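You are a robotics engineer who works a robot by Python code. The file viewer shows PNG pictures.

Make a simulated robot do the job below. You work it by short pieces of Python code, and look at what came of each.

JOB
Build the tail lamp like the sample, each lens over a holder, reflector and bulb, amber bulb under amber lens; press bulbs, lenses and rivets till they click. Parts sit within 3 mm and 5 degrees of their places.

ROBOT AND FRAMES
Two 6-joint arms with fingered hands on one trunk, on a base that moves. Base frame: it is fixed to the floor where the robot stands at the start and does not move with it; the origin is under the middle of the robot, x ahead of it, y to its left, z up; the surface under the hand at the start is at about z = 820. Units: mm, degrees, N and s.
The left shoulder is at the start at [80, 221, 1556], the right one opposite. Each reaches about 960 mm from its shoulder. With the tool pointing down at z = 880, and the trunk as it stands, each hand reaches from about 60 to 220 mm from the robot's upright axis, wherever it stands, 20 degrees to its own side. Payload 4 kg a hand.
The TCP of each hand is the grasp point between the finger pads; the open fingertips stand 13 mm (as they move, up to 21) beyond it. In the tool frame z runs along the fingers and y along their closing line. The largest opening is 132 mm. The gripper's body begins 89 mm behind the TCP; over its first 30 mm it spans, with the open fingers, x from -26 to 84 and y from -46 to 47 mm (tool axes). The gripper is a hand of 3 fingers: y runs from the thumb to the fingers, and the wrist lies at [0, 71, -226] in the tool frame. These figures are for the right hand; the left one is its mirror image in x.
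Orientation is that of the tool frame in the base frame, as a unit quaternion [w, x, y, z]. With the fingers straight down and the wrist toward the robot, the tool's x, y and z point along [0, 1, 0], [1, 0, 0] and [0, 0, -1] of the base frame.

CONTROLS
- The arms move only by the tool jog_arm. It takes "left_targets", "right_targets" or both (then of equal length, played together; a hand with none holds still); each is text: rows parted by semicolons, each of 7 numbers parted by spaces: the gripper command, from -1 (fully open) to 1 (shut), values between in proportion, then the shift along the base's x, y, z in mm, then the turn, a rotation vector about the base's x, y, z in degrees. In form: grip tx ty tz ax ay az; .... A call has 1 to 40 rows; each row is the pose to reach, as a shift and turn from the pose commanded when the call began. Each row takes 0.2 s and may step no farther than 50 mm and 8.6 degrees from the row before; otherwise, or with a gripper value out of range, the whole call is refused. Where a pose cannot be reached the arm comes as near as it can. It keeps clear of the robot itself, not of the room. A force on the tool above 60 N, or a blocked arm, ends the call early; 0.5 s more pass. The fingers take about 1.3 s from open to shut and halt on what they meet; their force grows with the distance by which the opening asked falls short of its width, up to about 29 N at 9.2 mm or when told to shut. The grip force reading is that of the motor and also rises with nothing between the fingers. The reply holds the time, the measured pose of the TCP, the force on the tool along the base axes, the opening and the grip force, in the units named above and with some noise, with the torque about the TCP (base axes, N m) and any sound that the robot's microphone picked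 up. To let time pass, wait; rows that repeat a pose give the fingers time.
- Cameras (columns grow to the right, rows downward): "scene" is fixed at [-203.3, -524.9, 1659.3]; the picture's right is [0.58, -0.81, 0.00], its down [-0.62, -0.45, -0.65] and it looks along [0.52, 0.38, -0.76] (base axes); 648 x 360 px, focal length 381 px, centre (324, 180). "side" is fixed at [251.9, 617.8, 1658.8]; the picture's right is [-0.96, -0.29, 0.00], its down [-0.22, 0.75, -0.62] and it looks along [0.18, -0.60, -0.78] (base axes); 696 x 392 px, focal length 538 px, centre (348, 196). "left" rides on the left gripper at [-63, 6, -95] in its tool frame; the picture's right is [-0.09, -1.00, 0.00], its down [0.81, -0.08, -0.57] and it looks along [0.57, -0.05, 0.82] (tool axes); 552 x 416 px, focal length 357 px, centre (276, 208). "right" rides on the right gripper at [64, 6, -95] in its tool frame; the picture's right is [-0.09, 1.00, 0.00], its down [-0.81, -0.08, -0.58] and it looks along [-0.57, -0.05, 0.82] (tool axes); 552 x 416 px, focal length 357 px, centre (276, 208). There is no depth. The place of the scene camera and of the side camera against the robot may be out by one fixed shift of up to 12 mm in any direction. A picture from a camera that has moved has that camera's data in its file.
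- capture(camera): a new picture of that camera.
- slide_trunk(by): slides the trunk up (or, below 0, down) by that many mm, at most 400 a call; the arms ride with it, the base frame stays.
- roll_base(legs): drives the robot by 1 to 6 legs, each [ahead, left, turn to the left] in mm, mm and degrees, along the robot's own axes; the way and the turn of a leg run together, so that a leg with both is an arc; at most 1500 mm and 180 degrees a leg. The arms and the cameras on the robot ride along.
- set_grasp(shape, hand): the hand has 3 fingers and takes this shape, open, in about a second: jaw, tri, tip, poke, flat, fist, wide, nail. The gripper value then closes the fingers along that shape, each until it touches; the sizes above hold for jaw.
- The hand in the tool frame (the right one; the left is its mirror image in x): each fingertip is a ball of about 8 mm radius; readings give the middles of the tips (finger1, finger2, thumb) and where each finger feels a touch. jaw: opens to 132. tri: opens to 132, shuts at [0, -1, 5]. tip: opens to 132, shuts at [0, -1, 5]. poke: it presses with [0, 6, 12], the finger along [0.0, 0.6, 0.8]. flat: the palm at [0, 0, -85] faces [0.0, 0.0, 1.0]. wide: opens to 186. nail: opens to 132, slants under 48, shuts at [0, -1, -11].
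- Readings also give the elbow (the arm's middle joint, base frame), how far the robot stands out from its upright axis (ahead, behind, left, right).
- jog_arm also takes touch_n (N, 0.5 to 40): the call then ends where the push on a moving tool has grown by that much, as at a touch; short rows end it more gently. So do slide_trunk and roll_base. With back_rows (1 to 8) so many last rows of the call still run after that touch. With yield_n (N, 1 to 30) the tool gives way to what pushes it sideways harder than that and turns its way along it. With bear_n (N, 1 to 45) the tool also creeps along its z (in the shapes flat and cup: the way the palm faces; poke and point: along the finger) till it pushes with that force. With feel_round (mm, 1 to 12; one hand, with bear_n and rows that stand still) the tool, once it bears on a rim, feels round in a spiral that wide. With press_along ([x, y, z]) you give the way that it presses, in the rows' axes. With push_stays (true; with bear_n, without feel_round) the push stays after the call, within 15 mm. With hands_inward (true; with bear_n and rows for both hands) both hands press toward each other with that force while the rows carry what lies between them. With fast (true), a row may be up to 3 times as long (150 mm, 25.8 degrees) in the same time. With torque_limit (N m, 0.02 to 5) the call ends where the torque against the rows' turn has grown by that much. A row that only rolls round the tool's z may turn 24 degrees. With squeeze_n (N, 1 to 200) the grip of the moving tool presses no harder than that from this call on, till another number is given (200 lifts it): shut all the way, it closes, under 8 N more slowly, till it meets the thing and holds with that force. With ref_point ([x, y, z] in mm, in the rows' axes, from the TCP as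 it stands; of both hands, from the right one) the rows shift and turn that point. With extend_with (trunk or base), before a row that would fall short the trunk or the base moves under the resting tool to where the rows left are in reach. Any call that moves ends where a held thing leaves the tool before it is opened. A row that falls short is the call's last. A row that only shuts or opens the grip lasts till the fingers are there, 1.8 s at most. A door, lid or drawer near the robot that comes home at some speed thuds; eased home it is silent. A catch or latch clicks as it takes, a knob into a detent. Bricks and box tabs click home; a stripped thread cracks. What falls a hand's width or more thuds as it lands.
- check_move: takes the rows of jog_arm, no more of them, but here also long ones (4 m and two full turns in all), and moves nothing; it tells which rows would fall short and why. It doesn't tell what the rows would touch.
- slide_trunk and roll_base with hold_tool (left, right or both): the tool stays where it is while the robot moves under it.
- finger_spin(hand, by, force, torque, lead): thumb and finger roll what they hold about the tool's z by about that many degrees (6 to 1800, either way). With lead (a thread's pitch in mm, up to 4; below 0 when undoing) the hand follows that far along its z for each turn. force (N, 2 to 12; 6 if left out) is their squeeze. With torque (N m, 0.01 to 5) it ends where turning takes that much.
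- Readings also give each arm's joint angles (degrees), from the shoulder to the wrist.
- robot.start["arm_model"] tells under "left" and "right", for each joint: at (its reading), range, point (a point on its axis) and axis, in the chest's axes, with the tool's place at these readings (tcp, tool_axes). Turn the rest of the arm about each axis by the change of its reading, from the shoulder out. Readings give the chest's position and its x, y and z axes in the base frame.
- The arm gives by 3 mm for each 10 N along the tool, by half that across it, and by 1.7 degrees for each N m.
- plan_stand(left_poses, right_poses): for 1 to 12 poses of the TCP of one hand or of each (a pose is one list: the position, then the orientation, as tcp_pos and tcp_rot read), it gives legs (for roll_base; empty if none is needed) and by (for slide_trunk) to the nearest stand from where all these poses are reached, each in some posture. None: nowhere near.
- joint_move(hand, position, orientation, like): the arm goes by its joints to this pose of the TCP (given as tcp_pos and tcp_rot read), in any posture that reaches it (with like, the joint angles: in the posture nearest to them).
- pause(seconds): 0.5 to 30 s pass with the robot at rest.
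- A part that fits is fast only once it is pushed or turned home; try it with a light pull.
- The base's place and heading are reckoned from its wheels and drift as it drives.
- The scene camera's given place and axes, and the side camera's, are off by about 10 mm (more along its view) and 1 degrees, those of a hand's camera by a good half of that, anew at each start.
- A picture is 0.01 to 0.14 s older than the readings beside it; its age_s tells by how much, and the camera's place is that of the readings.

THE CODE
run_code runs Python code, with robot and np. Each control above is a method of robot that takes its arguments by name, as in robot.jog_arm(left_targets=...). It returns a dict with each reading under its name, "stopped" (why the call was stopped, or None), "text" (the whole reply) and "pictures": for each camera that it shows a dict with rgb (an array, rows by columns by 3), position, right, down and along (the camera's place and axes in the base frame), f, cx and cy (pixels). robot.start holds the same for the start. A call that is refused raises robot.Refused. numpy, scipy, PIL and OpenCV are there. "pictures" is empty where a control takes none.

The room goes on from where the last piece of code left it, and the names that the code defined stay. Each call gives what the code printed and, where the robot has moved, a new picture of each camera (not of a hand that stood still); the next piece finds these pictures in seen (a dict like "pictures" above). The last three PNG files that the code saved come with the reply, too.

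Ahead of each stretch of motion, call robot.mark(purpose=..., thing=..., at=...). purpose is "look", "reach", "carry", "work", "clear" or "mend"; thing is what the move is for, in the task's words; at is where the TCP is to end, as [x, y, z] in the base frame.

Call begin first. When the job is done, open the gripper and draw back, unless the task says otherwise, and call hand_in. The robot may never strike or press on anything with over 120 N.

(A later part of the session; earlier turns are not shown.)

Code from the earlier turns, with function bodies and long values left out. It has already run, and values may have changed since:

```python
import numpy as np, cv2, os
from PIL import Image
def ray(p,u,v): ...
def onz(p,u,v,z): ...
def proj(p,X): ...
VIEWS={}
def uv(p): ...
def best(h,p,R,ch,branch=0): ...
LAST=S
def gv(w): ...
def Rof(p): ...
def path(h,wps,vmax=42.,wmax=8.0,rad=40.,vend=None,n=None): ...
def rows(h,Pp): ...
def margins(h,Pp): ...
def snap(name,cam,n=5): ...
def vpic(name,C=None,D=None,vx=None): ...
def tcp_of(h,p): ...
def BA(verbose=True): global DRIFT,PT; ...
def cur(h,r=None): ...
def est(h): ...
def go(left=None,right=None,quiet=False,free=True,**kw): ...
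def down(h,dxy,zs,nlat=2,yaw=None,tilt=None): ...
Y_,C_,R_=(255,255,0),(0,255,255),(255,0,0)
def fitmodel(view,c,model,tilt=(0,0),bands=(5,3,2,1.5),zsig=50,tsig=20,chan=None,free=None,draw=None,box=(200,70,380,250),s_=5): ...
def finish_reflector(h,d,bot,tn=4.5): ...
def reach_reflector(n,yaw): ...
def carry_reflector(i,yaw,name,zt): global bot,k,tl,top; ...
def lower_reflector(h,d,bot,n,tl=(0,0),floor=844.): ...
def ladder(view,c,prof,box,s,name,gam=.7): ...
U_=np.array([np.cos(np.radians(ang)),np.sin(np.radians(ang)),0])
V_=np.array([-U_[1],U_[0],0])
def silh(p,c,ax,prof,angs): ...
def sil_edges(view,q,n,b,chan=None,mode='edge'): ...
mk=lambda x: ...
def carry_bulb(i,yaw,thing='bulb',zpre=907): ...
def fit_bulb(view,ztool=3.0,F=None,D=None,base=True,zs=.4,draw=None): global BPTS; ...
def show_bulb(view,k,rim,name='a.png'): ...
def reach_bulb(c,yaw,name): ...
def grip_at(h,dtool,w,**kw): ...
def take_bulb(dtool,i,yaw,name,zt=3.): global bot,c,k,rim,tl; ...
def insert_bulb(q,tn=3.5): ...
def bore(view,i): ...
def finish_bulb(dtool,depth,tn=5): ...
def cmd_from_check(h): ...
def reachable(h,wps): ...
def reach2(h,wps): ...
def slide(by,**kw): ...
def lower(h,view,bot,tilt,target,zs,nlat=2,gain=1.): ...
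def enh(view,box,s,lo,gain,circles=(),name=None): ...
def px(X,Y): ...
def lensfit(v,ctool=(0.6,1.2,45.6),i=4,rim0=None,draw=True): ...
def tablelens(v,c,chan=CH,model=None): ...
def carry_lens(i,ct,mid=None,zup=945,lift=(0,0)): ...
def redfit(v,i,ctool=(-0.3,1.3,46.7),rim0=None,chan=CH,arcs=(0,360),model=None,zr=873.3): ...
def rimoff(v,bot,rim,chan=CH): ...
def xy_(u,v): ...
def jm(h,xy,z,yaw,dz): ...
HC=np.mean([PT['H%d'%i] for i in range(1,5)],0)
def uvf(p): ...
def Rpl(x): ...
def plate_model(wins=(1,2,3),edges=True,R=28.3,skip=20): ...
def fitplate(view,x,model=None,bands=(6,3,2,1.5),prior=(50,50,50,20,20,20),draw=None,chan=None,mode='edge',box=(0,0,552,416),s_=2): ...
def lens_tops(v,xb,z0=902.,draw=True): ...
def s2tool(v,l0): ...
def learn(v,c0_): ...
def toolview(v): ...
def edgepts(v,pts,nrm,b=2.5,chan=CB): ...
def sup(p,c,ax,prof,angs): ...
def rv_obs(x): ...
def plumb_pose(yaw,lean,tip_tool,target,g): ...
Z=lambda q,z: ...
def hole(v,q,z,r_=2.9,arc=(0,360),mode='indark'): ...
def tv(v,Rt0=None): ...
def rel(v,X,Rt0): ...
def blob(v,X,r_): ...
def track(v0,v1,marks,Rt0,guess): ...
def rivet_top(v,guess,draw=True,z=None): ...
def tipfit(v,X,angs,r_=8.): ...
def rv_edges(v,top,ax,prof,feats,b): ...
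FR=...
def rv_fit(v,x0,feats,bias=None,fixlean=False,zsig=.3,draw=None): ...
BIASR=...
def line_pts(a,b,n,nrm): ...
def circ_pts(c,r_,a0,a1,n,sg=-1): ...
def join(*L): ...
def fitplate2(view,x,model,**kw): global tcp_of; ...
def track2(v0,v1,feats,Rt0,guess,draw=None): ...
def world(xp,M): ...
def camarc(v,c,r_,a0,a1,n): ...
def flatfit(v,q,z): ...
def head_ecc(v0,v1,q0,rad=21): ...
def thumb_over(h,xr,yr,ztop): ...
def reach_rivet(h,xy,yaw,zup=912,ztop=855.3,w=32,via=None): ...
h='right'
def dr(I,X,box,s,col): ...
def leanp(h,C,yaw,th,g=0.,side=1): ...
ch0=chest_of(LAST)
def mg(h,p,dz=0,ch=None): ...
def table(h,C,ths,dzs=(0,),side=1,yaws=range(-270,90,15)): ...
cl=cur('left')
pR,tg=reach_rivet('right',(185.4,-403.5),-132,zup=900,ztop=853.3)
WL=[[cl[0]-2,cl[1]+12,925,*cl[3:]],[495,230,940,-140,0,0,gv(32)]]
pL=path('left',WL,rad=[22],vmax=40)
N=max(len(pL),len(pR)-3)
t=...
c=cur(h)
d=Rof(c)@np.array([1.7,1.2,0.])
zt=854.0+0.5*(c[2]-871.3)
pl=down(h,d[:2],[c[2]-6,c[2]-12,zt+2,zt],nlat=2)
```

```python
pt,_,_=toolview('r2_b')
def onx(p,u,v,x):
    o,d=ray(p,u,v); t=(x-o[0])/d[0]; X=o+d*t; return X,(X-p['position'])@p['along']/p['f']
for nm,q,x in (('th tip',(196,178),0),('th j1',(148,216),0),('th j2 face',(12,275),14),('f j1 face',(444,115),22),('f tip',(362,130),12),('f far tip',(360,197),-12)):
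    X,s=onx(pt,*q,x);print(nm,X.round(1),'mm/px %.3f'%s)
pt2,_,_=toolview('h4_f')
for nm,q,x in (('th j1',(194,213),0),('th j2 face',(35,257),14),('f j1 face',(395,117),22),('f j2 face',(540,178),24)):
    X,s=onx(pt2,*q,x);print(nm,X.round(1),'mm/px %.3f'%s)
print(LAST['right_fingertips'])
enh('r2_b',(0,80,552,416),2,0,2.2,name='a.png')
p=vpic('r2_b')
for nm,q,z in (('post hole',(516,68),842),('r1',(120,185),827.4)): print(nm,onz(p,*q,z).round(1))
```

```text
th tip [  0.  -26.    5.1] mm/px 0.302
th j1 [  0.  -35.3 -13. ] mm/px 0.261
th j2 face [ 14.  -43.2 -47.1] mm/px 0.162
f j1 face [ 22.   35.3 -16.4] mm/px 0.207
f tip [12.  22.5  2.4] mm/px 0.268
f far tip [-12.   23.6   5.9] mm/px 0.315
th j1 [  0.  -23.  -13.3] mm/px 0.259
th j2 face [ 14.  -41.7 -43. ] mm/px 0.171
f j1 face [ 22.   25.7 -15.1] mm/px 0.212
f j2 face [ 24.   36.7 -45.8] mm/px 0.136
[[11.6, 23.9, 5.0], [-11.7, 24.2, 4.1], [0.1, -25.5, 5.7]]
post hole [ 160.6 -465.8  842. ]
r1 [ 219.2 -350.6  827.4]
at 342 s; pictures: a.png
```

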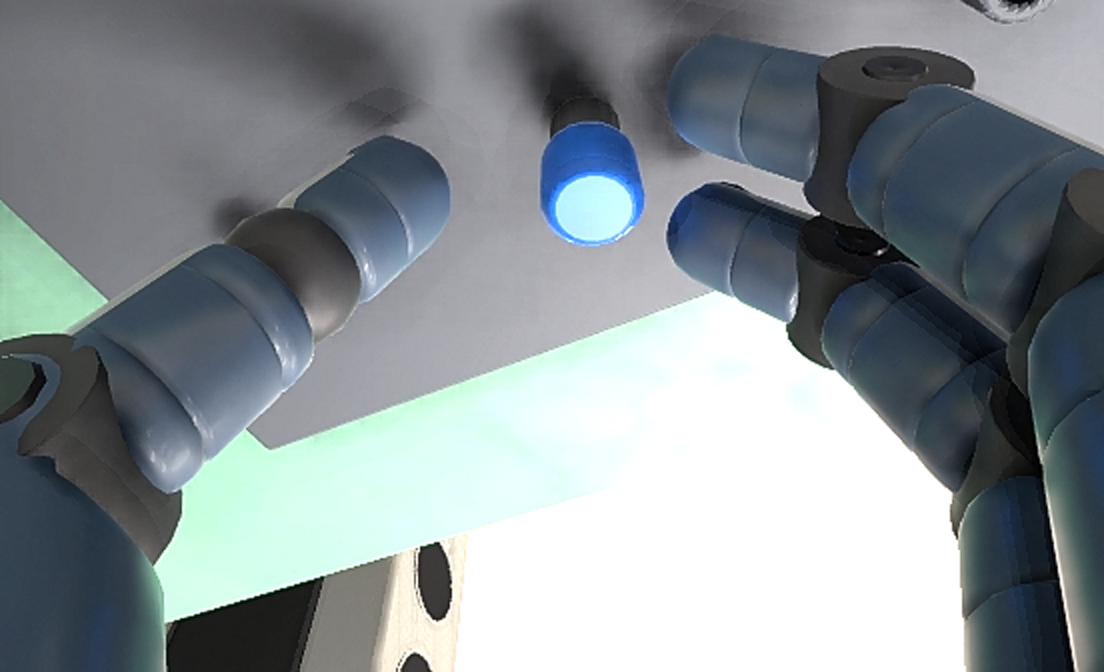

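```python
def hand_sph(h,w):
    S=[];sx=1 if h=='right' else -1
    def link(a,b,n=5):
        for t in np.linspace(0,1,n): S.append(np.array(a)*(1-t)+np.array(b)*t)
    T=[[0,-(w/2+9.5),4,8],[0,-(w/2+20),-13.2,9.8],[0,-(40+.25*w),-45,13],[0,-30,-89,14]]
    for a,b in zip(T,T[1:]): link(a,b)
    for x in (-6,6): S.append(np.array([x,-(w/2+11.3),13.6,0.]))
    for x in (-12,12):
        F=[[x,w/2+8.3,5,8],[x,w/2+21,-15.5,11.5],[x,37+.35*w,-46,13.5],[x,30,-89,14]]
        for a,b in zip(F,F[1:]): link(a,b)
        for dx in (-6,6): S.append(np.array([x+dx,w/2+10.1,13.3,0.]))
    for x in (-26,0,28,56,84):
        for y in ((-46,-23,0,23,47) if x<50 else (-20,6,30)):
            for z in (-89,-119): S.append(np.array([sx*x,y,z,0.]))
    for t in np.linspace(0,1,4): S.append(np.array([0,0+71*t,-150-76*t,48.]))
    return np.array(S)
def d_cyl(X,c,r_,zt):
    a=np.linalg.norm(X[:,:2]-c[:2],axis=1)-r_;b=X[:,2]-zt
    return np.where((a>0)&(b>0),np.hypot(a,b),np.maximum(a,b))
def d_box(X,c,hu,hv,zt):
    D=X-np.r_[c[:2],0];a=np.abs(D@U_)-hu;b=np.abs(D@V_)-hv;z=X[:,2]-zt;Q=np.stack([a,b,z],1)
    return np.linalg.norm(np.maximum(Q,0),axis=1)+np.minimum(Q.max(1),0)
MATC=(PT['M1']+PT['M2']+PT['M3']+PT['M4'])/4
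OBS={**{k:(lambda X,k=k:d_cyl(X,PT[k],27.3,901.5)) for k in ('S1','S2','S3','S4')},
     'bezel':lambda X:d_box(X,HC,42,150,856.5),'tabs':lambda X:d_box(X,HC,15.5,175.5,856.5),'brass':lambda X:d_box(X,HC,53,162,849),'plate':lambda X:d_box(X,HC,68.5,180,832.5),
     'table':lambda X:X[:,2]-822,'mat':lambda X:d_box(X,MATC,129,134.5,827.4),
     **{k:(lambda X,k=k:d_cyl(X,PT[k],7.5,870)) for k in ('H3','H4')},
     **{k:(lambda X,k=k:d_cyl(X,PT[k],5.6,842)) for k in ('r1','r2','r3','r4')},
     **{k:(lambda X,k=k:d_cyl(X,PT[k],9,840)) for k in ('b1','b2','b3','b4')}}
def clear(h,Pp,w=None,skip=(),sub=1):
    out=[];Pp=np.atleast_2d(Pp)
    for p in Pp:
        S=hand_sph(h,(1-p[6])*66 if w is None else w);X=p[:3]+S[:,:3]@Rof(p).T
        d={k:(f(X)-S[:,3]) for k,f in OBS.items() if k not in skip};k=min(d,key=lambda k:d[k].min());out.append('%.0f:%s'%(d[k].min(),k))
    return ' '.join(out)
H1=PT['H1'][:2]+[-0.8,0]
for yw in (-25,-32,-42,-50):
    fin=plumb_pose(yw,(0,0),(0,3.2,22.8),[*H1,866],gv(3))
    print(yw,clear('right',[fin,Z(fin,871)],9),clear('right',[Z(fin,871)],28),margins('right',[fin,Z(fin,871)]))
yaw=-42;g=gv(3);fin=plumb_pose(yaw,(0,0),(0,3.2,22.8),[*H1,866],g)
c0=cur(h)
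W=[[c0[0],c0[1],887,*c0[3:6],g],[*xy_(425,-175),892,-135,0,0,g],[*xy_(432,60),892,-92,0,0,g],[*xy_(425,168),891,-45,0,0,g],fin]
pl=path(h,W,rad=[12,70,60,28],vmax=42)
print(pl.round(0)[:,:4]);print(margins(h,pl));print(clear(h,pl,9));print(reachable(h,pl))
```

```text
-25 3:S1 1:bezel 1:bezel 4/5 7/5
-32 7:S1 1:bezel 1:bezel 7/5 10/5
-42 7:S1 1:bezel 1:bezel 12/5 15/5
-50 5:S1 1:bezel 1:bezel 16/5 19/5
[[ 188. -403.  862. -132.]
 [ 189. -402.  881. -132.]
 [ 220. -384.  888. -133.]
 [ 255. -364.  889. -133.]
 [ 290. -342.  891. -134.]
 [ 320. -315.  891. -132.]
 [ 344. -282.  892. -127.]
 [ 362. -246.  892. -120.]
 [ 379. -208.  892. -113.]
 [ 395. -171.  892. -105.]
 [ 410. -135.  892.  -98.]
 [ 421. -108.  892.  -90.]
 [ 429.  -85.  892.  -82.]
 [ 436.  -65.  892.  -74.]
 [ 442.  -48.  891.  -67.]
 [ 447.  -31.  891.  -59.]
 [ 451.  -13.  891.  -51.]
 [ 437.    7.  890.  -44.]
 [ 415.   15.  889.  -42.]
 [ 407.   18.  889.  -42.]]
13/5 11/5 14/5 19/5 24/5 28/5 29/5 30/5 30/5 30/5 29/5 27/5 24/5 22/5 19/5 17/5 14/5 12/5 12/5 12/5
10:r2 26:r2 38:r2 40:b1 37:b1 38:brass 31:brass 27:H3 31:bezel 33:brass 35:brass 36:brass 34:brass 30:S1 27:S1 28:S1 28:bezel 20:bezel 13:S1 7:S1
ok
at 342 s; pictures: scene, side
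```

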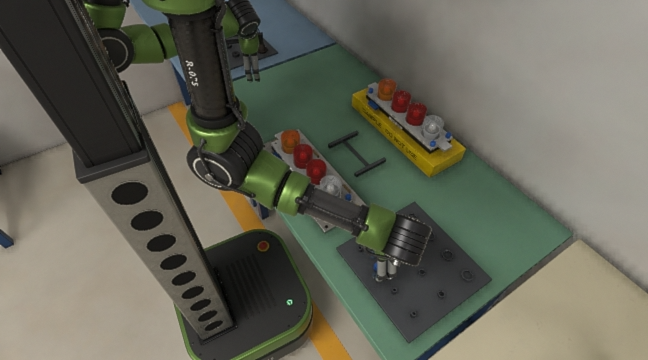

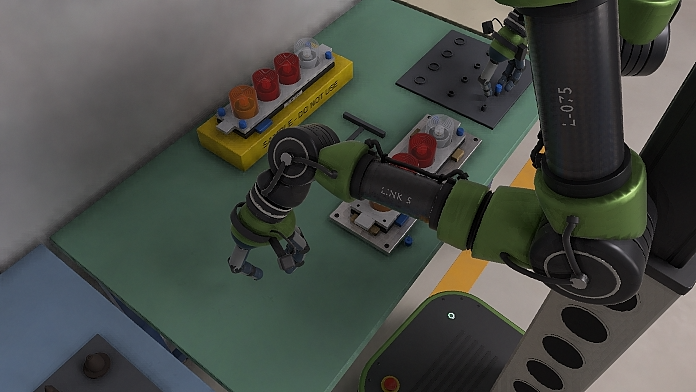

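```python
r=grip_at(h,(0,0.6,0),3,squeeze_n=6.5,free=False)
print(r['right_fingertips'])
c0=cur(h)
W=[[c0[0],c0[1],890,*c0[3:6],g],[*xy_(425,-175),892,-116,0,0,g],[*xy_(432,60),892,-68,0,0,g],[*xy_(422,168),891,-44,0,0,g],fin]
pl=path(h,W,rad=[10,70,60,28],vmax=42)
pl=np.vstack([[Z(c0,c0[2]+4)],pl]) if pl[0][2]>c0[2]+8 else pl
print(pl.round(0)[:,:4].tolist());print(margins(h,pl));print(clear(h,pl,9));ok=reachable(h,pl);print(ok)
if ok=='ok' and 6<r['right_width']<13 and r['right_gripper_force']>3:
    robot.mark(purpose='carry',thing='rivet',at=[float(a) for a in fin[:3]])
    r=go(right=pl)
    snap('h1_a','right'); xc,tipc,_=rv_fit('h1_a',[0,3.2,-2.3,1,1],FR,bias=BIASR,draw='b.png');enh('h1_a',(0,0,552,416),2,0,1.3,name='a.png')
```

```text
t=343.9 stopped=None
  right est [ 186.8 -402.2  852.4 -131.8   -0.4    0.3] cmd [ 187.7 -403.2  855. ] F [0.4, 0.2, -1.1] T [0.01, -0.01, -0.01] w 6.9 gf 4.4
   > right_touch: [[5.1, 7.7, 4.2], [-7.9, 9.1, 4.6], [-0.2, -2.9, 4.0]]
[[12.0, 10.7, 5.1], [-12.5, 13.3, 5.2], [-0.3, -9.9, 4.3]]
[[188.0, -403.0, 859.0, -132.0], [188.0, -403.0, 868.0, -132.0], [199.0, -396.0, 890.0, -131.0], [234.0, -376.0, 891.0, -127.0], [270.0, -355.0, 891.0, -123.0], [303.0, -331.0, 892.0, -118.0], [331.0, -302.0, 892.0, -112.0], [353.0, -267.0, 892.0, -105.0], [368.0, -232.0, 892.0, -97.0], [383.0, -197.0, 892.0, -89.0], [398.0, -162.0, 892.0, -81.0], [413.0, -128.0, 892.0, -73.0], [425.0, -93.0, 892.0, -66.0], [437.0, -59.0, 892.0, -58.0], [447.0, -25.0, 891.0, -50.0], [437.0, 7.0, 890.0, -43.0], [415.0, 15.0, 889.0, -42.0], [407.0, 18.0, 889.0, -42.0]]
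14/5 12/5 10/5 12/5 15/5 16/5 17/5 17/5 17/5 16/5 16/5 15/5 14/5 13/5 13/5 12/5 12/5 12/5
7:r2 15:r2 35:r2 44:r1 38:b1 45:b1 33:brass 32:brass 33:brass 35:brass 34:brass 30:S2 33:brass 22:S1 24:S1 20:bezel 13:S1 7:S1
ok
t=348.1 stopped=None
  right est [408.4  17.7 885.4 -41.8  -0.6  -0.3] cmd [407.6  17.7 887.9] F [-0.5, 0.2, 0.1] T [-0.03, -0.02, 0.01] w 5.4 gf 4.8
   > right_touch: [[6.1, 8.0, 5.3], [-6.7, 9.2, 4.7], [-0.2, -3.0, 3.9]]
h1_a top [-1.09  3.77 -2.33] lean [3.7 0.9] tip [-2.73  3.37 22.91] err 0.28
at 348 s; pictures: scene, right, side, b.png, a.png
```

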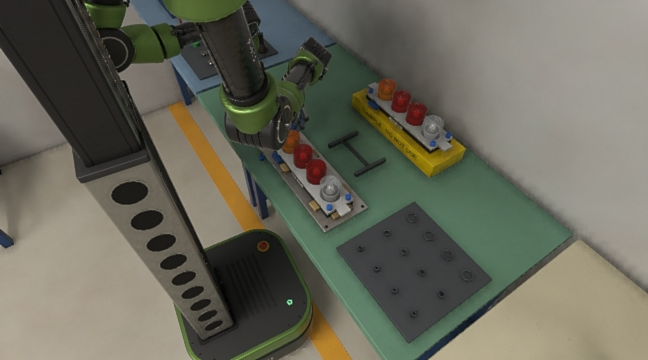

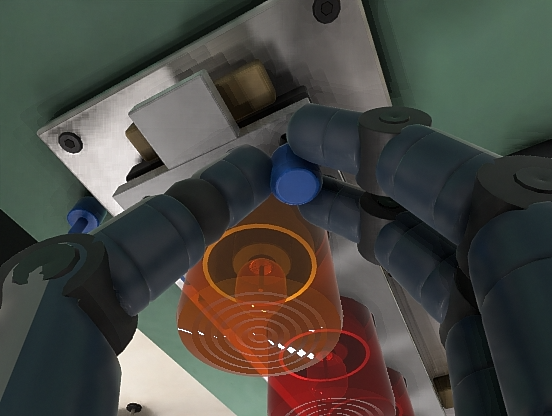

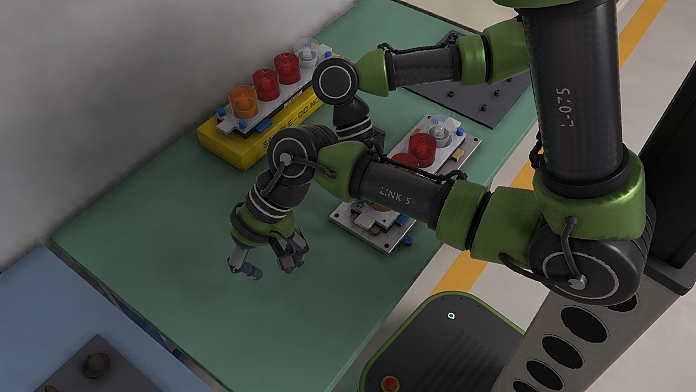

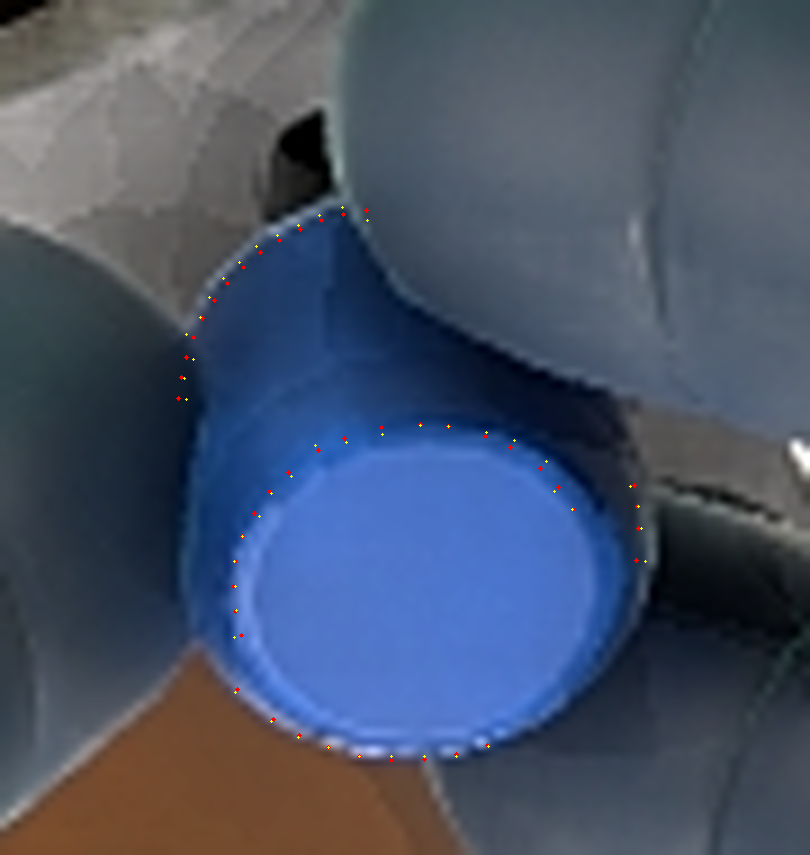

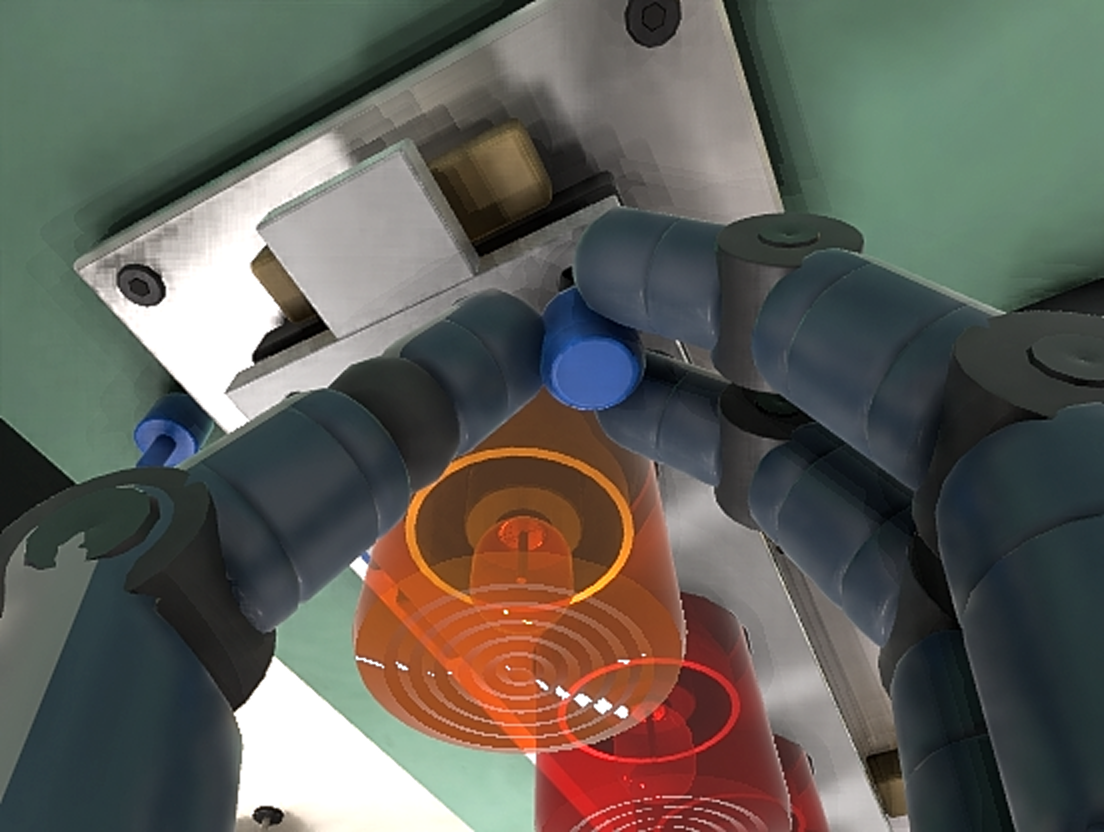

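```python
v='h1_a';p=vpic(v)
FR2=[('flat',np.r_[np.arange(-60,100,12)],'flat'),('cap',np.array([70,78,86,94,102,110,118,126,134]),'e'),('bot',np.arange(-165,-104,5),'e')]
for ini in ([-1,4.2,-2.3,3,2],[0,4,-2.3,1,1]):
    rv_fit(v,ini,FR2,draw='b.png')
    rv_fit('r3_c',[-0.1,3.2,0.3,4,3],FR2)
x0=np.array([329.96,-103.74,855.9,0,0,0])
for a in range(0,360,20):
    X=world(x0,circ_pts([30,140.8,0],3.05,a,a,1))[0]; print(a,proj(p,X).round(1),end='; ')
box=(90,40,380,230);I=enh(v,box,4,0,1.3)
for M,col in ((line_pts([-42,150,0],[42,150,0],40,[0,1,0]),R_),(line_pts([42,150,0],[42,20,0],50,[0,1,0]),R_),(line_pts([-42,150,0],[-42,120,0],15,[0,1,0]),R_),(circ_pts([30,140.8,0],3.05,0,360,24),Y_),(line_pts([15.3,150,0],[15.3,174,0],14,[0,1,0]),C_),(line_pts([-15.3,150,0],[-15.3,174,0],14,[0,1,0]),C_),(line_pts([15.3,174.5,0],[-15.3,174.5,0],14,[0,1,0]),C_)):
    dr(I,world(x0,M)[0],box,4,col)
Image.fromarray(I).save('a.png')
```

```text
h1_a top [-1.39  3.82 -2.31] lean [0.3 0.5] tip [-1.51  3.6  22.98] err 0.21
r3_c top [-0.35  3.3   0.28] lean [2.8 4.4] tip [-1.56  1.37 25.48] err 0.12
h1_a top [-1.42  3.81 -2.31] lean [0.1 0.4] tip [-1.45  3.62 22.99] err 0.23
r3_c top [-0.35  3.3   0.28] lean [2.8 4.4] tip [-1.56  1.37 25.48] err 0.12
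0 [[293.6 134.4]]; 20 [[291.9 132.1]]; 40 [[289.4 130.5]]; 60 [[286.5 129.8]]; 80 [[283.5 130.1]]; 100 [[280.7 131.3]]; 120 [[278.6 133.4]]; 140 [[277.4 136. ]]; 160 [[277.1 138.7]]; 180 [[277.9 141.4]]; 200 [[279.6 143.6]]; 220 [[282.1 145.2]]; 240 [[284.9 145.8]]; 260 [[287.9 145.6]]; 280 [[290.6 144.4]]; 300 [[292.7 142.4]]; 320 [[294.  139.9]]; 340 [[294.3 137.1]];
at 348 s; pictures: b.png, a.png
```

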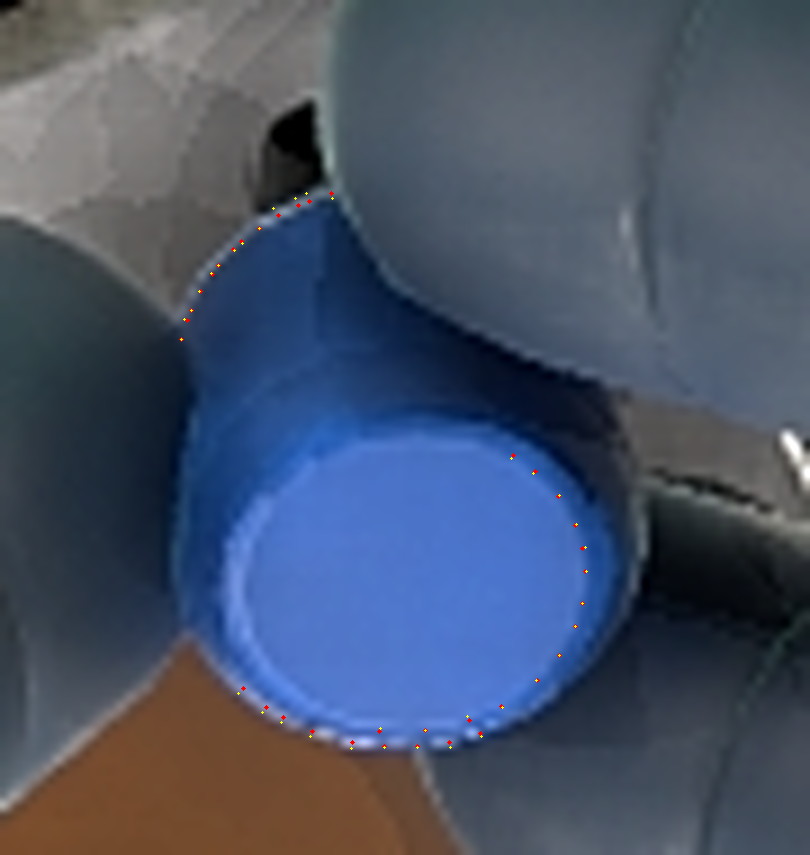

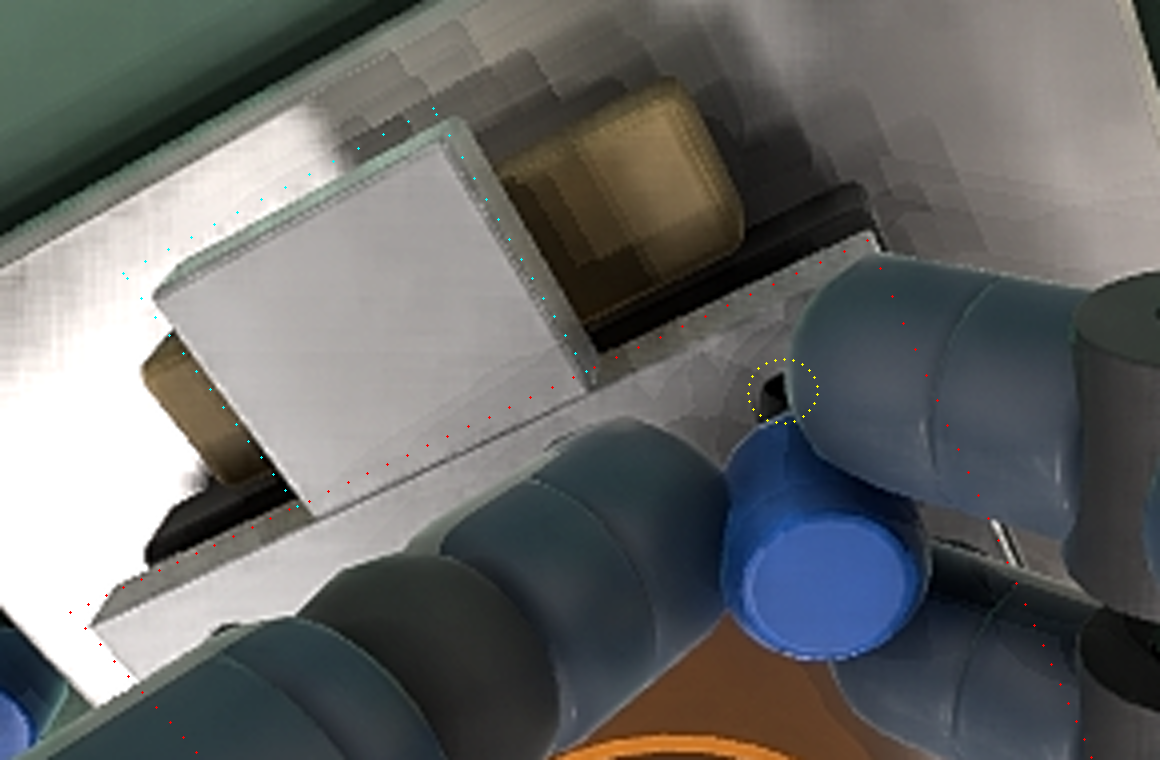

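```python
x0=np.array([329.96,-103.74,855.9,0,0,0]); x0[:3]+=-2.0*V_+0.3*U_
Mb=join(line_pts([-40,150,0],[-18,150,0],18,[0,1,0]),line_pts([19,150,-7.5],[40,150,-7.5],18,[0,1,0]),line_pts([-36,150,-7.5],[-19,150,-7.5],12,[0,1,0]),
        line_pts([-42,148,0],[-42,142,0],8,[-1,0,0]),line_pts([-15.3,152,0],[-15.3,171,0],14,[-1,0,0]),line_pts([42,75,0],[42,35,0],14,[1,0,0]))
Mh=circ_pts([30,140.8,0],3.05,88,150,14)
xp=fitplate2(v,x0,join(Mb,Mh),bands=(4,2.5,1.5),prior=(50,50,3,1,.2,.2),draw='a.png',box=(90,40,440,380),s_=3)
xp2=fitplate2(v,np.r_[xp[:2],855.9,xp[3:]],join(Mb,Mh),bands=(2.5,1.5),prior=(50,50,.05,1,.2,.2))
Pt,Rt0=tcp_of('right',VIEWS[v]['pic'])
for nm,q in (('F3',(326.5,9)),('F4',(70.5,142.5))):
    x,e=fitmodel(v,onz(p,*q,833.6),[[0,4.9,(0,360),'indark']],bands=(2.5,1.5,1.5),tsig=.01,zsig=.01);print(nm,x[:3].round(2),e);globals()['s'+nm]=x[:3]
print('screw spacing',np.linalg.norm(sF3-sF4),np.linalg.norm(PT['F3']-PT['F4']))
tipm=np.array([-1.7,3.5,22.9])
for x_ in (xp,xp2):
    xh=fitplate2(v,x_,Mh,bands=(2,1.5),prior=(1,1,.01,.01,.01,.01))
    for y_ in (x_,xh):
        H=world(y_,(np.array([[30,140.8,0.]]),np.zeros((1,3))))[0][0]
        print('hole',H.round(2),'need',(rel(v,H,Rt0)-Rt0@tipm).round(2))
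```

```text
h1_a centre [ 330.03 -106.18  854.9 ] uv [345.9  22.7 854.9] yaw,pitch(about u),roll(about v) [ 0.28 -0.04  1.11] | tool [-144.63   23.66   31.29] yaw in tool -20.04 pitch -0.42 roll 1.60 err 0.21
h1_a centre [ 330.16 -106.21  855.9 ] uv [346.1  22.7 855.9] yaw,pitch(about u),roll(about v) [ 0.33 -0.41  1.11] | tool [-144.57   23.78   30.3 ] yaw in tool -20.09 pitch -0.04 roll 1.60 err 0.19
F3 [447.13  31.63 833.6 ] 0.19753607308634327
F4 [339.82  74.05 833.6 ] 0.1997123999494471
screw spacing 115.38464124676703 115.84155705280547
h1_a centre [ 329.93 -106.08  854.9 ] uv [345.8  22.8 854.9] yaw,pitch(about u),roll(about v) [ 0.28 -0.04  1.11] | tool [-144.61   23.52   31.29] yaw in tool -20.04 pitch -0.42 roll 1.60 err 0.09
hole [409.13  14.1  854.25] need [-1.05  0.18 -8.21]
hole [409.04  14.2  854.25] need [-1.14  0.28 -8.21]
h1_a centre [ 330.07 -106.13  855.9 ] uv [346.   22.8 855.9] yaw,pitch(about u),roll(about v) [ 0.33 -0.41  1.11] | tool [-144.57   23.66   30.3 ] yaw in tool -20.09 pitch -0.04 roll 1.60 err 0.10
hole [409.15  14.14 854.31] need [-1.03  0.22 -8.14]
hole [409.06  14.22 854.31] need [-1.12  0.3  -8.14]
at 348 s; pictures: a.png
```

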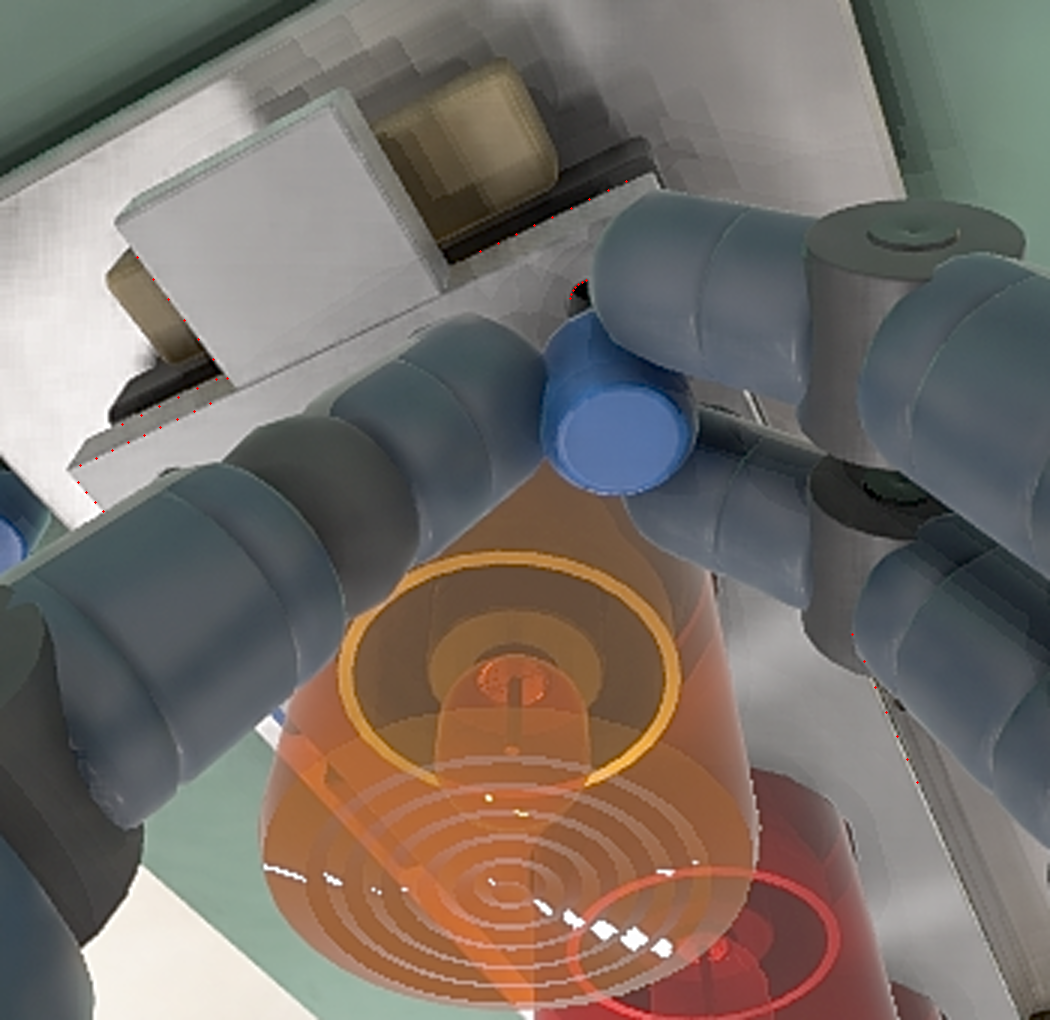

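```python
need0=np.array([-0.9,0.5,-7.6])
c=cur(h)
pl=down(h,need0[:2],c[2]-np.array([2.5,4.6,5.6]),nlat=2)
r=go(right=pl,touch_n=3)
snap('h1_b','right')
FT1=world(xp,join(line_pts([-40,150,0],[-18,150,0],14,[0,1,0]),line_pts([19,150,-7.5],[30,150,-7.5],10,[0,1,0]),line_pts([-15.3,154,0],[-15.3,171,0],14,[-1,0,0]),line_pts([42,70,0],[42,35,0],10,[1,0,0])))
FT1=join(FT1,circ_pts(sF3,4.9,0,345,24,1),circ_pts(sF4,4.9,0,345,24,1))
mv=track2('h1_a','h1_b',FT1,Rt0,need0*[1,1,0]+[0,0,-5.6],draw='a.png')
xa,ta,_=rv_fit('h1_a',[-1.4,3.8,-2.3,0,0],FR2);xb,tb,_=rv_fit('h1_b',[-1.4,3.8,-2.3,0,0],FR2)
print('need',(need0-mv-Rt0@(tb-ta)).round(2),(need0-mv).round(2))
```

```text
t=349.2 stopped=None
  right est [406.6  19.2 881.8 -41.8  -0.6  -0.1] cmd [406.7  18.2 882.3] F [-0.2, -0.1, -0.8] T [0.01, 0.01, 0.02] w 5.4 gf 4.5
   > right_touch: [[5.7, 8.1, 5.5], [-6.6, 9.2, 5.4], [0.0, -2.9, 4.1]]
move [-1.39  0.33 -4.73  0.01] err 0.12 84
h1_a top [-1.44  3.83 -2.32] lean [-0.   0.6] tip [-1.43  3.57 22.98] err 0.21
h1_b top [-1.47  3.83 -2.31] lean [0.1 0.3] tip [-1.49  3.7  22.99] err 0.25
need [ 0.44  0.3  -2.86] [ 0.49  0.17 -2.87]
at 349 s; pictures: scene, right, side, a.png
```

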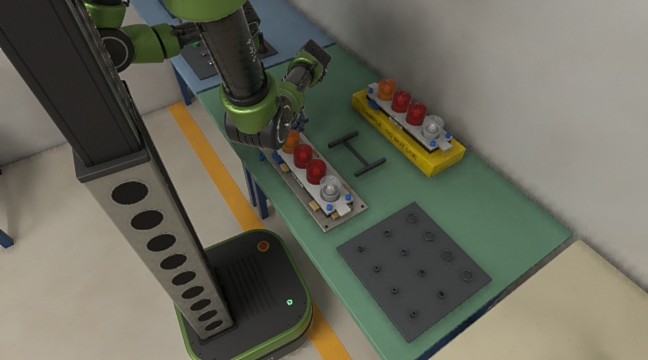

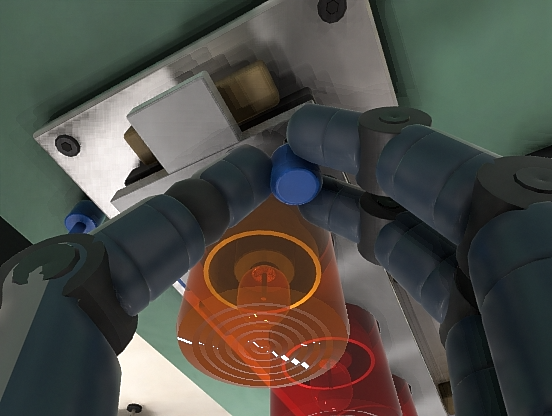

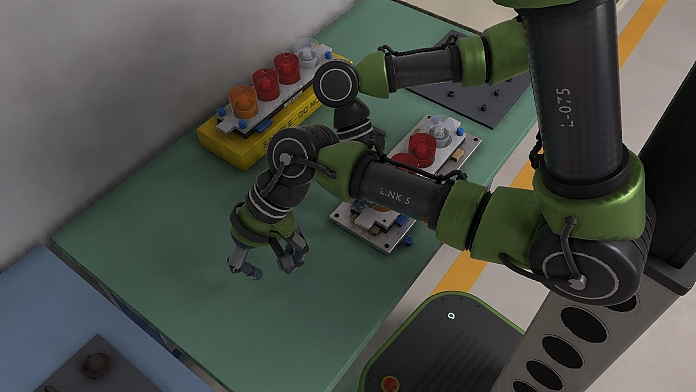

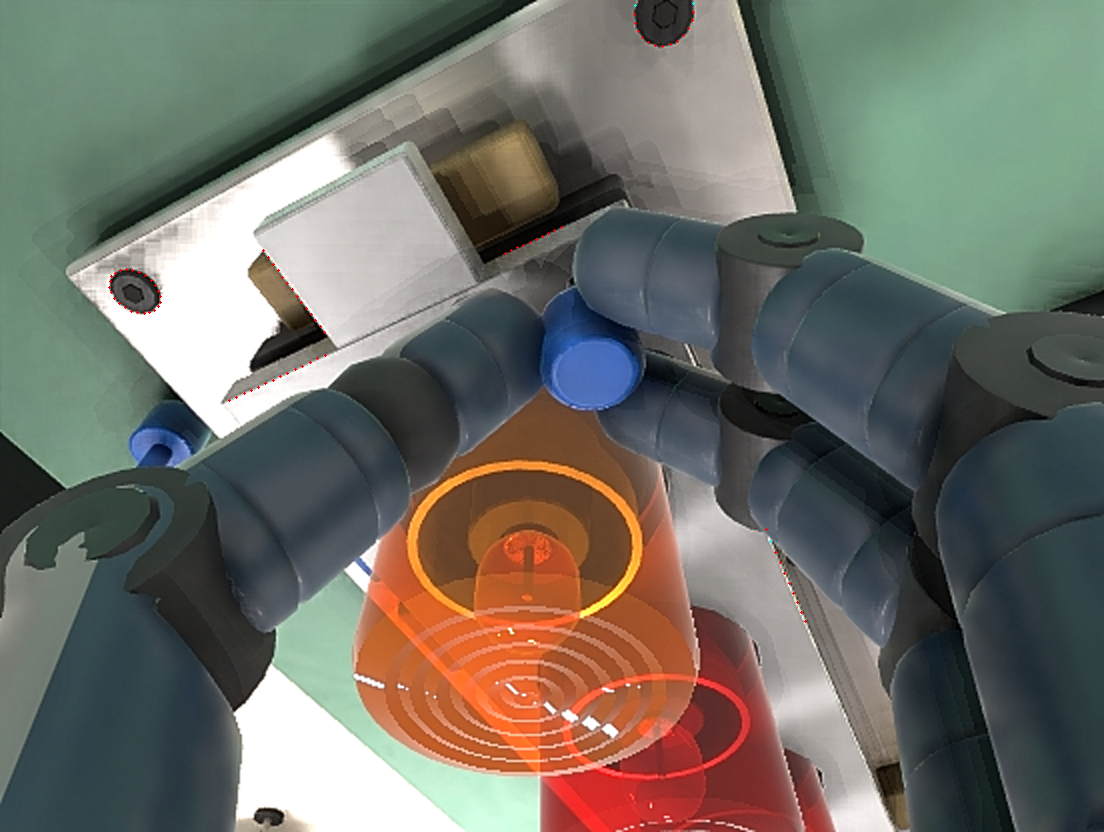

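```python
c=cur(h)
pl=down(h,(0.25,0.15),c[2]-np.array([1.2,2.2,3.0,3.8,4.6,5.5,6.6,8,9.4,10.6]),nlat=1)
r=go(right=pl,touch_n=2.8)
snap('h1_c','right')
mv=track2('h1_a','h1_c',FT1,Rt0,need0*[1,1,0]+[0,0,est(h)[2]-886],draw='a.png')
xb,tb,_=rv_fit('h1_c',[-1.4,3.8,-2.3,0,0],FR2,zsig=1.5)
print('need',(need0-mv-Rt0@(tb-ta)).round(2),(need0-mv).round(2))
```

```text
t=352.5 stopped=None
  right est [406.7  18.5 870.5 -41.8  -0.6  -0.2] cmd [406.9  18.3 871.7] F [0.6, 0.1, 1.5] T [0.01, -0.01, 0.02] w 5.8 gf 4.7
   > right_touch: [[6.3, 8.9, 5.3], [-7.3, 8.6, 4.7], [0.5, -5.5, 6.9]]
move [ -1.67   0.38 -14.8    0.  ] err 0.28 86
h1_c top [-0.85  4.04 -3.26] lean [-1.   1.1] tip [-0.41  3.58 22.03] err 0.15
need [ 0.09 -0.65  6.26] [0.77 0.12 7.2 ]
at 352 s; pictures: scene, right, side, a.png
```

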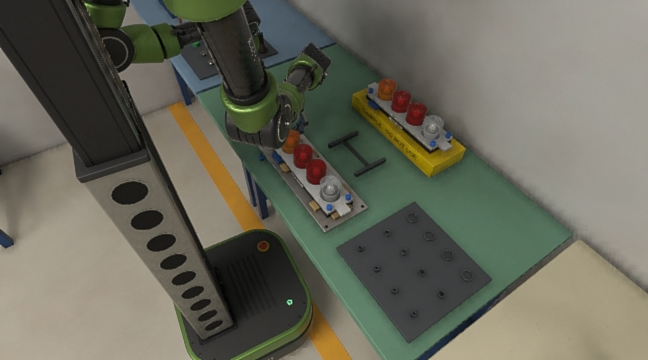

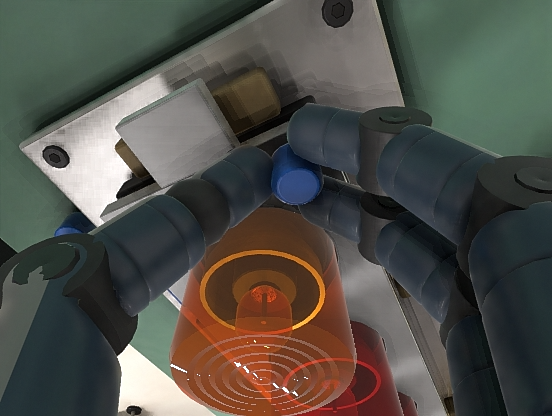

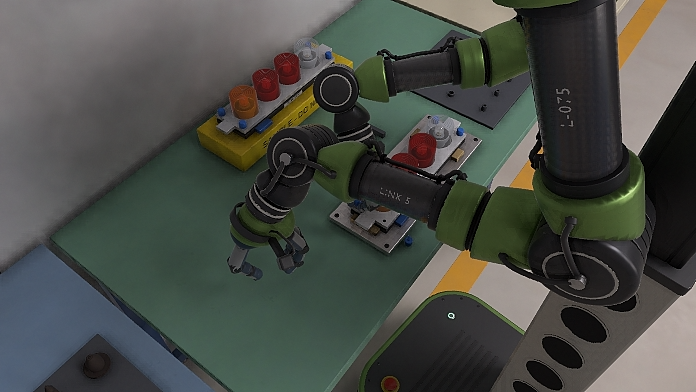

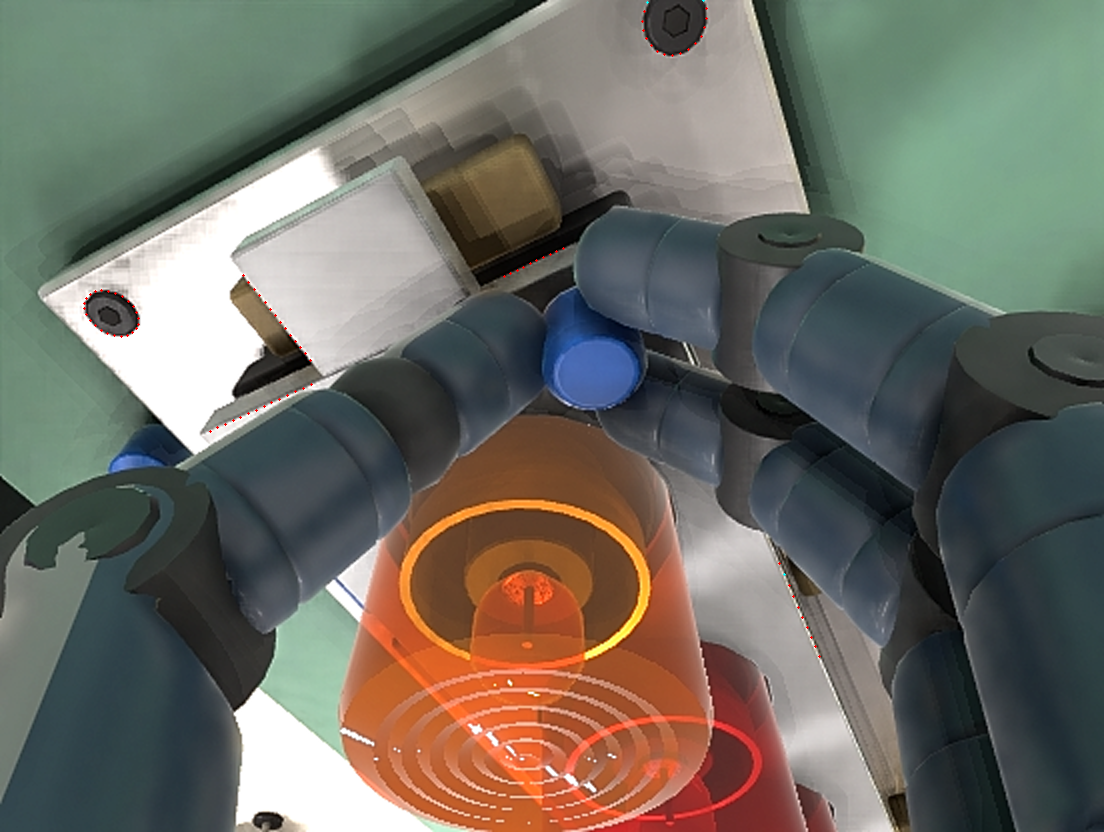

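```python
c=cur(h);e=c.copy();e[2]+=1.0;e[6]=gv(28)
r=go(right=[e,e])
snap('h1_d','right')
mv=track2('h1_a','h1_d',FT1,Rt0,[-1.5,0.4,-14])
Ht=Rt0.T@(need0+Rt0@tipm-mv);print('hole in tool',Ht.round(2))
x5,tip5,_=rv_fit('h1_d',[Ht[0],Ht[1],Ht[2]-14.5,0,0],FR2,zsig=2)
enh('h1_d',(100,60,400,300),3,0,1.6,[],name='a.png');print(r['right_fingertips'])
```

```text
t=353.4 stopped=None
  right est [406.6  18.1 870.9 -41.8  -0.6  -0.2] cmd [406.9  18.3 872.7] F [-0.1, 0.3, 0.7] T [0.04, 0.03, -0.01] w 21.1 gf 0.2
move [ -2.07  -0.11 -14.37  -0.02] err 0.31 85
hole in tool [-0.49  4.04 16.13]
h1_d top [ 1.37  3.78 -1.63] lean [ 3.7 -0.3] tip [-0.26  3.91 23.62] err 0.11
[[12.3, 18.4, 5.0], [-12.1, 19.9, 5.6], [0.0, -19.7, 4.1]]
at 353 s; pictures: scene, right, side, a.png
```

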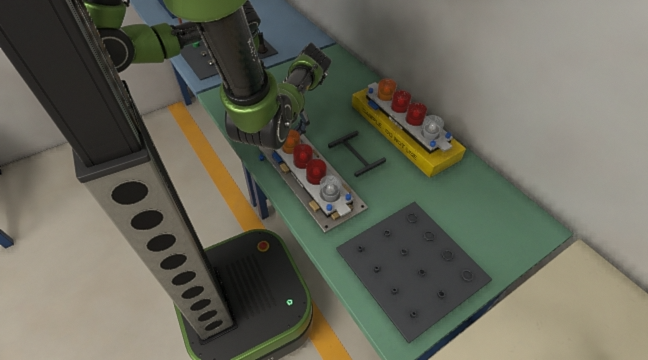

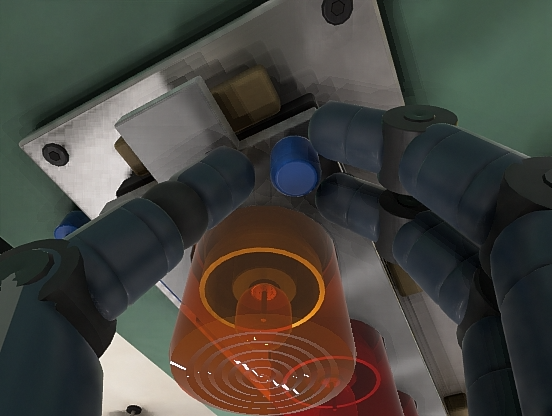

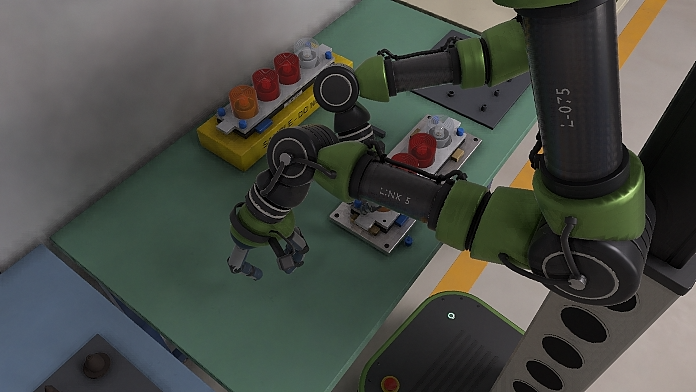

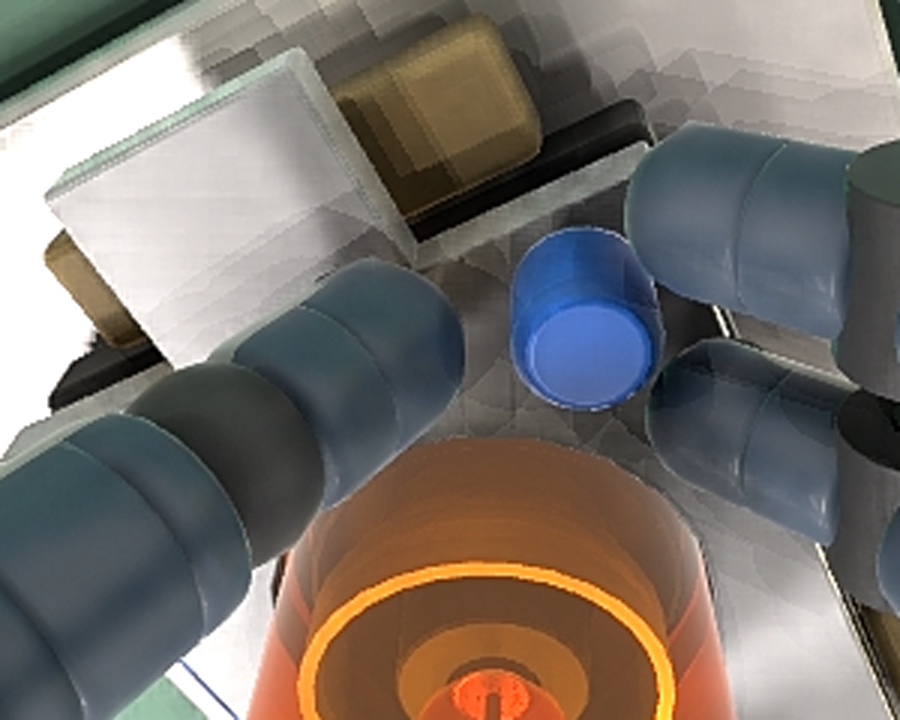

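```python
pl=thumb_over(h,0.4,3.8,-1.6)
print(pl.round(1),reachable(h,pl),clear(h,pl),clear(h,[Z(pl[-1],pl[-1][2]-9)],skip=('bezel',)),margins(h,pl))
robot.mark(purpose='work',thing='rivet',at=[float(a) for a in pl[-1][:3]-[0,0,7]])
r=go(right=pl,free=False)
snap('h1_e','right'); enh('h1_e',(100,60,400,300),3,0,1.6,name='a.png');print(r['right_fingertips'])
```

```text
[[406.9  18.3 877.7 -41.9  -0.1  -0.1   0.6]
 [409.4  16.2 890.  -41.9  -0.1  -0.1   0.6]
 [417.3   9.3 893.5 -41.9  -0.1  -0.1   0.6]
 [425.2   2.5 893.  -41.9  -0.1  -0.1   0.6]
 [427.6   0.3 891.  -41.9  -0.1  -0.1   0.6]] ok 8:tabs 12:S1 11:S1 10:S1 10:S1 9:S1 14/5 12/5 11/5 10/5 10/5
t=354.8 stopped=None
  right est [427.5  -0.3 889.2 -41.9  -0.5  -0.1] cmd [427.6   0.3 891. ] F [0.2, 0.1, -0.2] T [-0.01, 0.02, -0.01] w 27.9 gf 0.0
[[12.0, 22.4, 5.6], [-12.5, 21.8, 5.8], [0.3, -23.1, 3.8]]
at 355 s; pictures: scene, right, side, a.png
```

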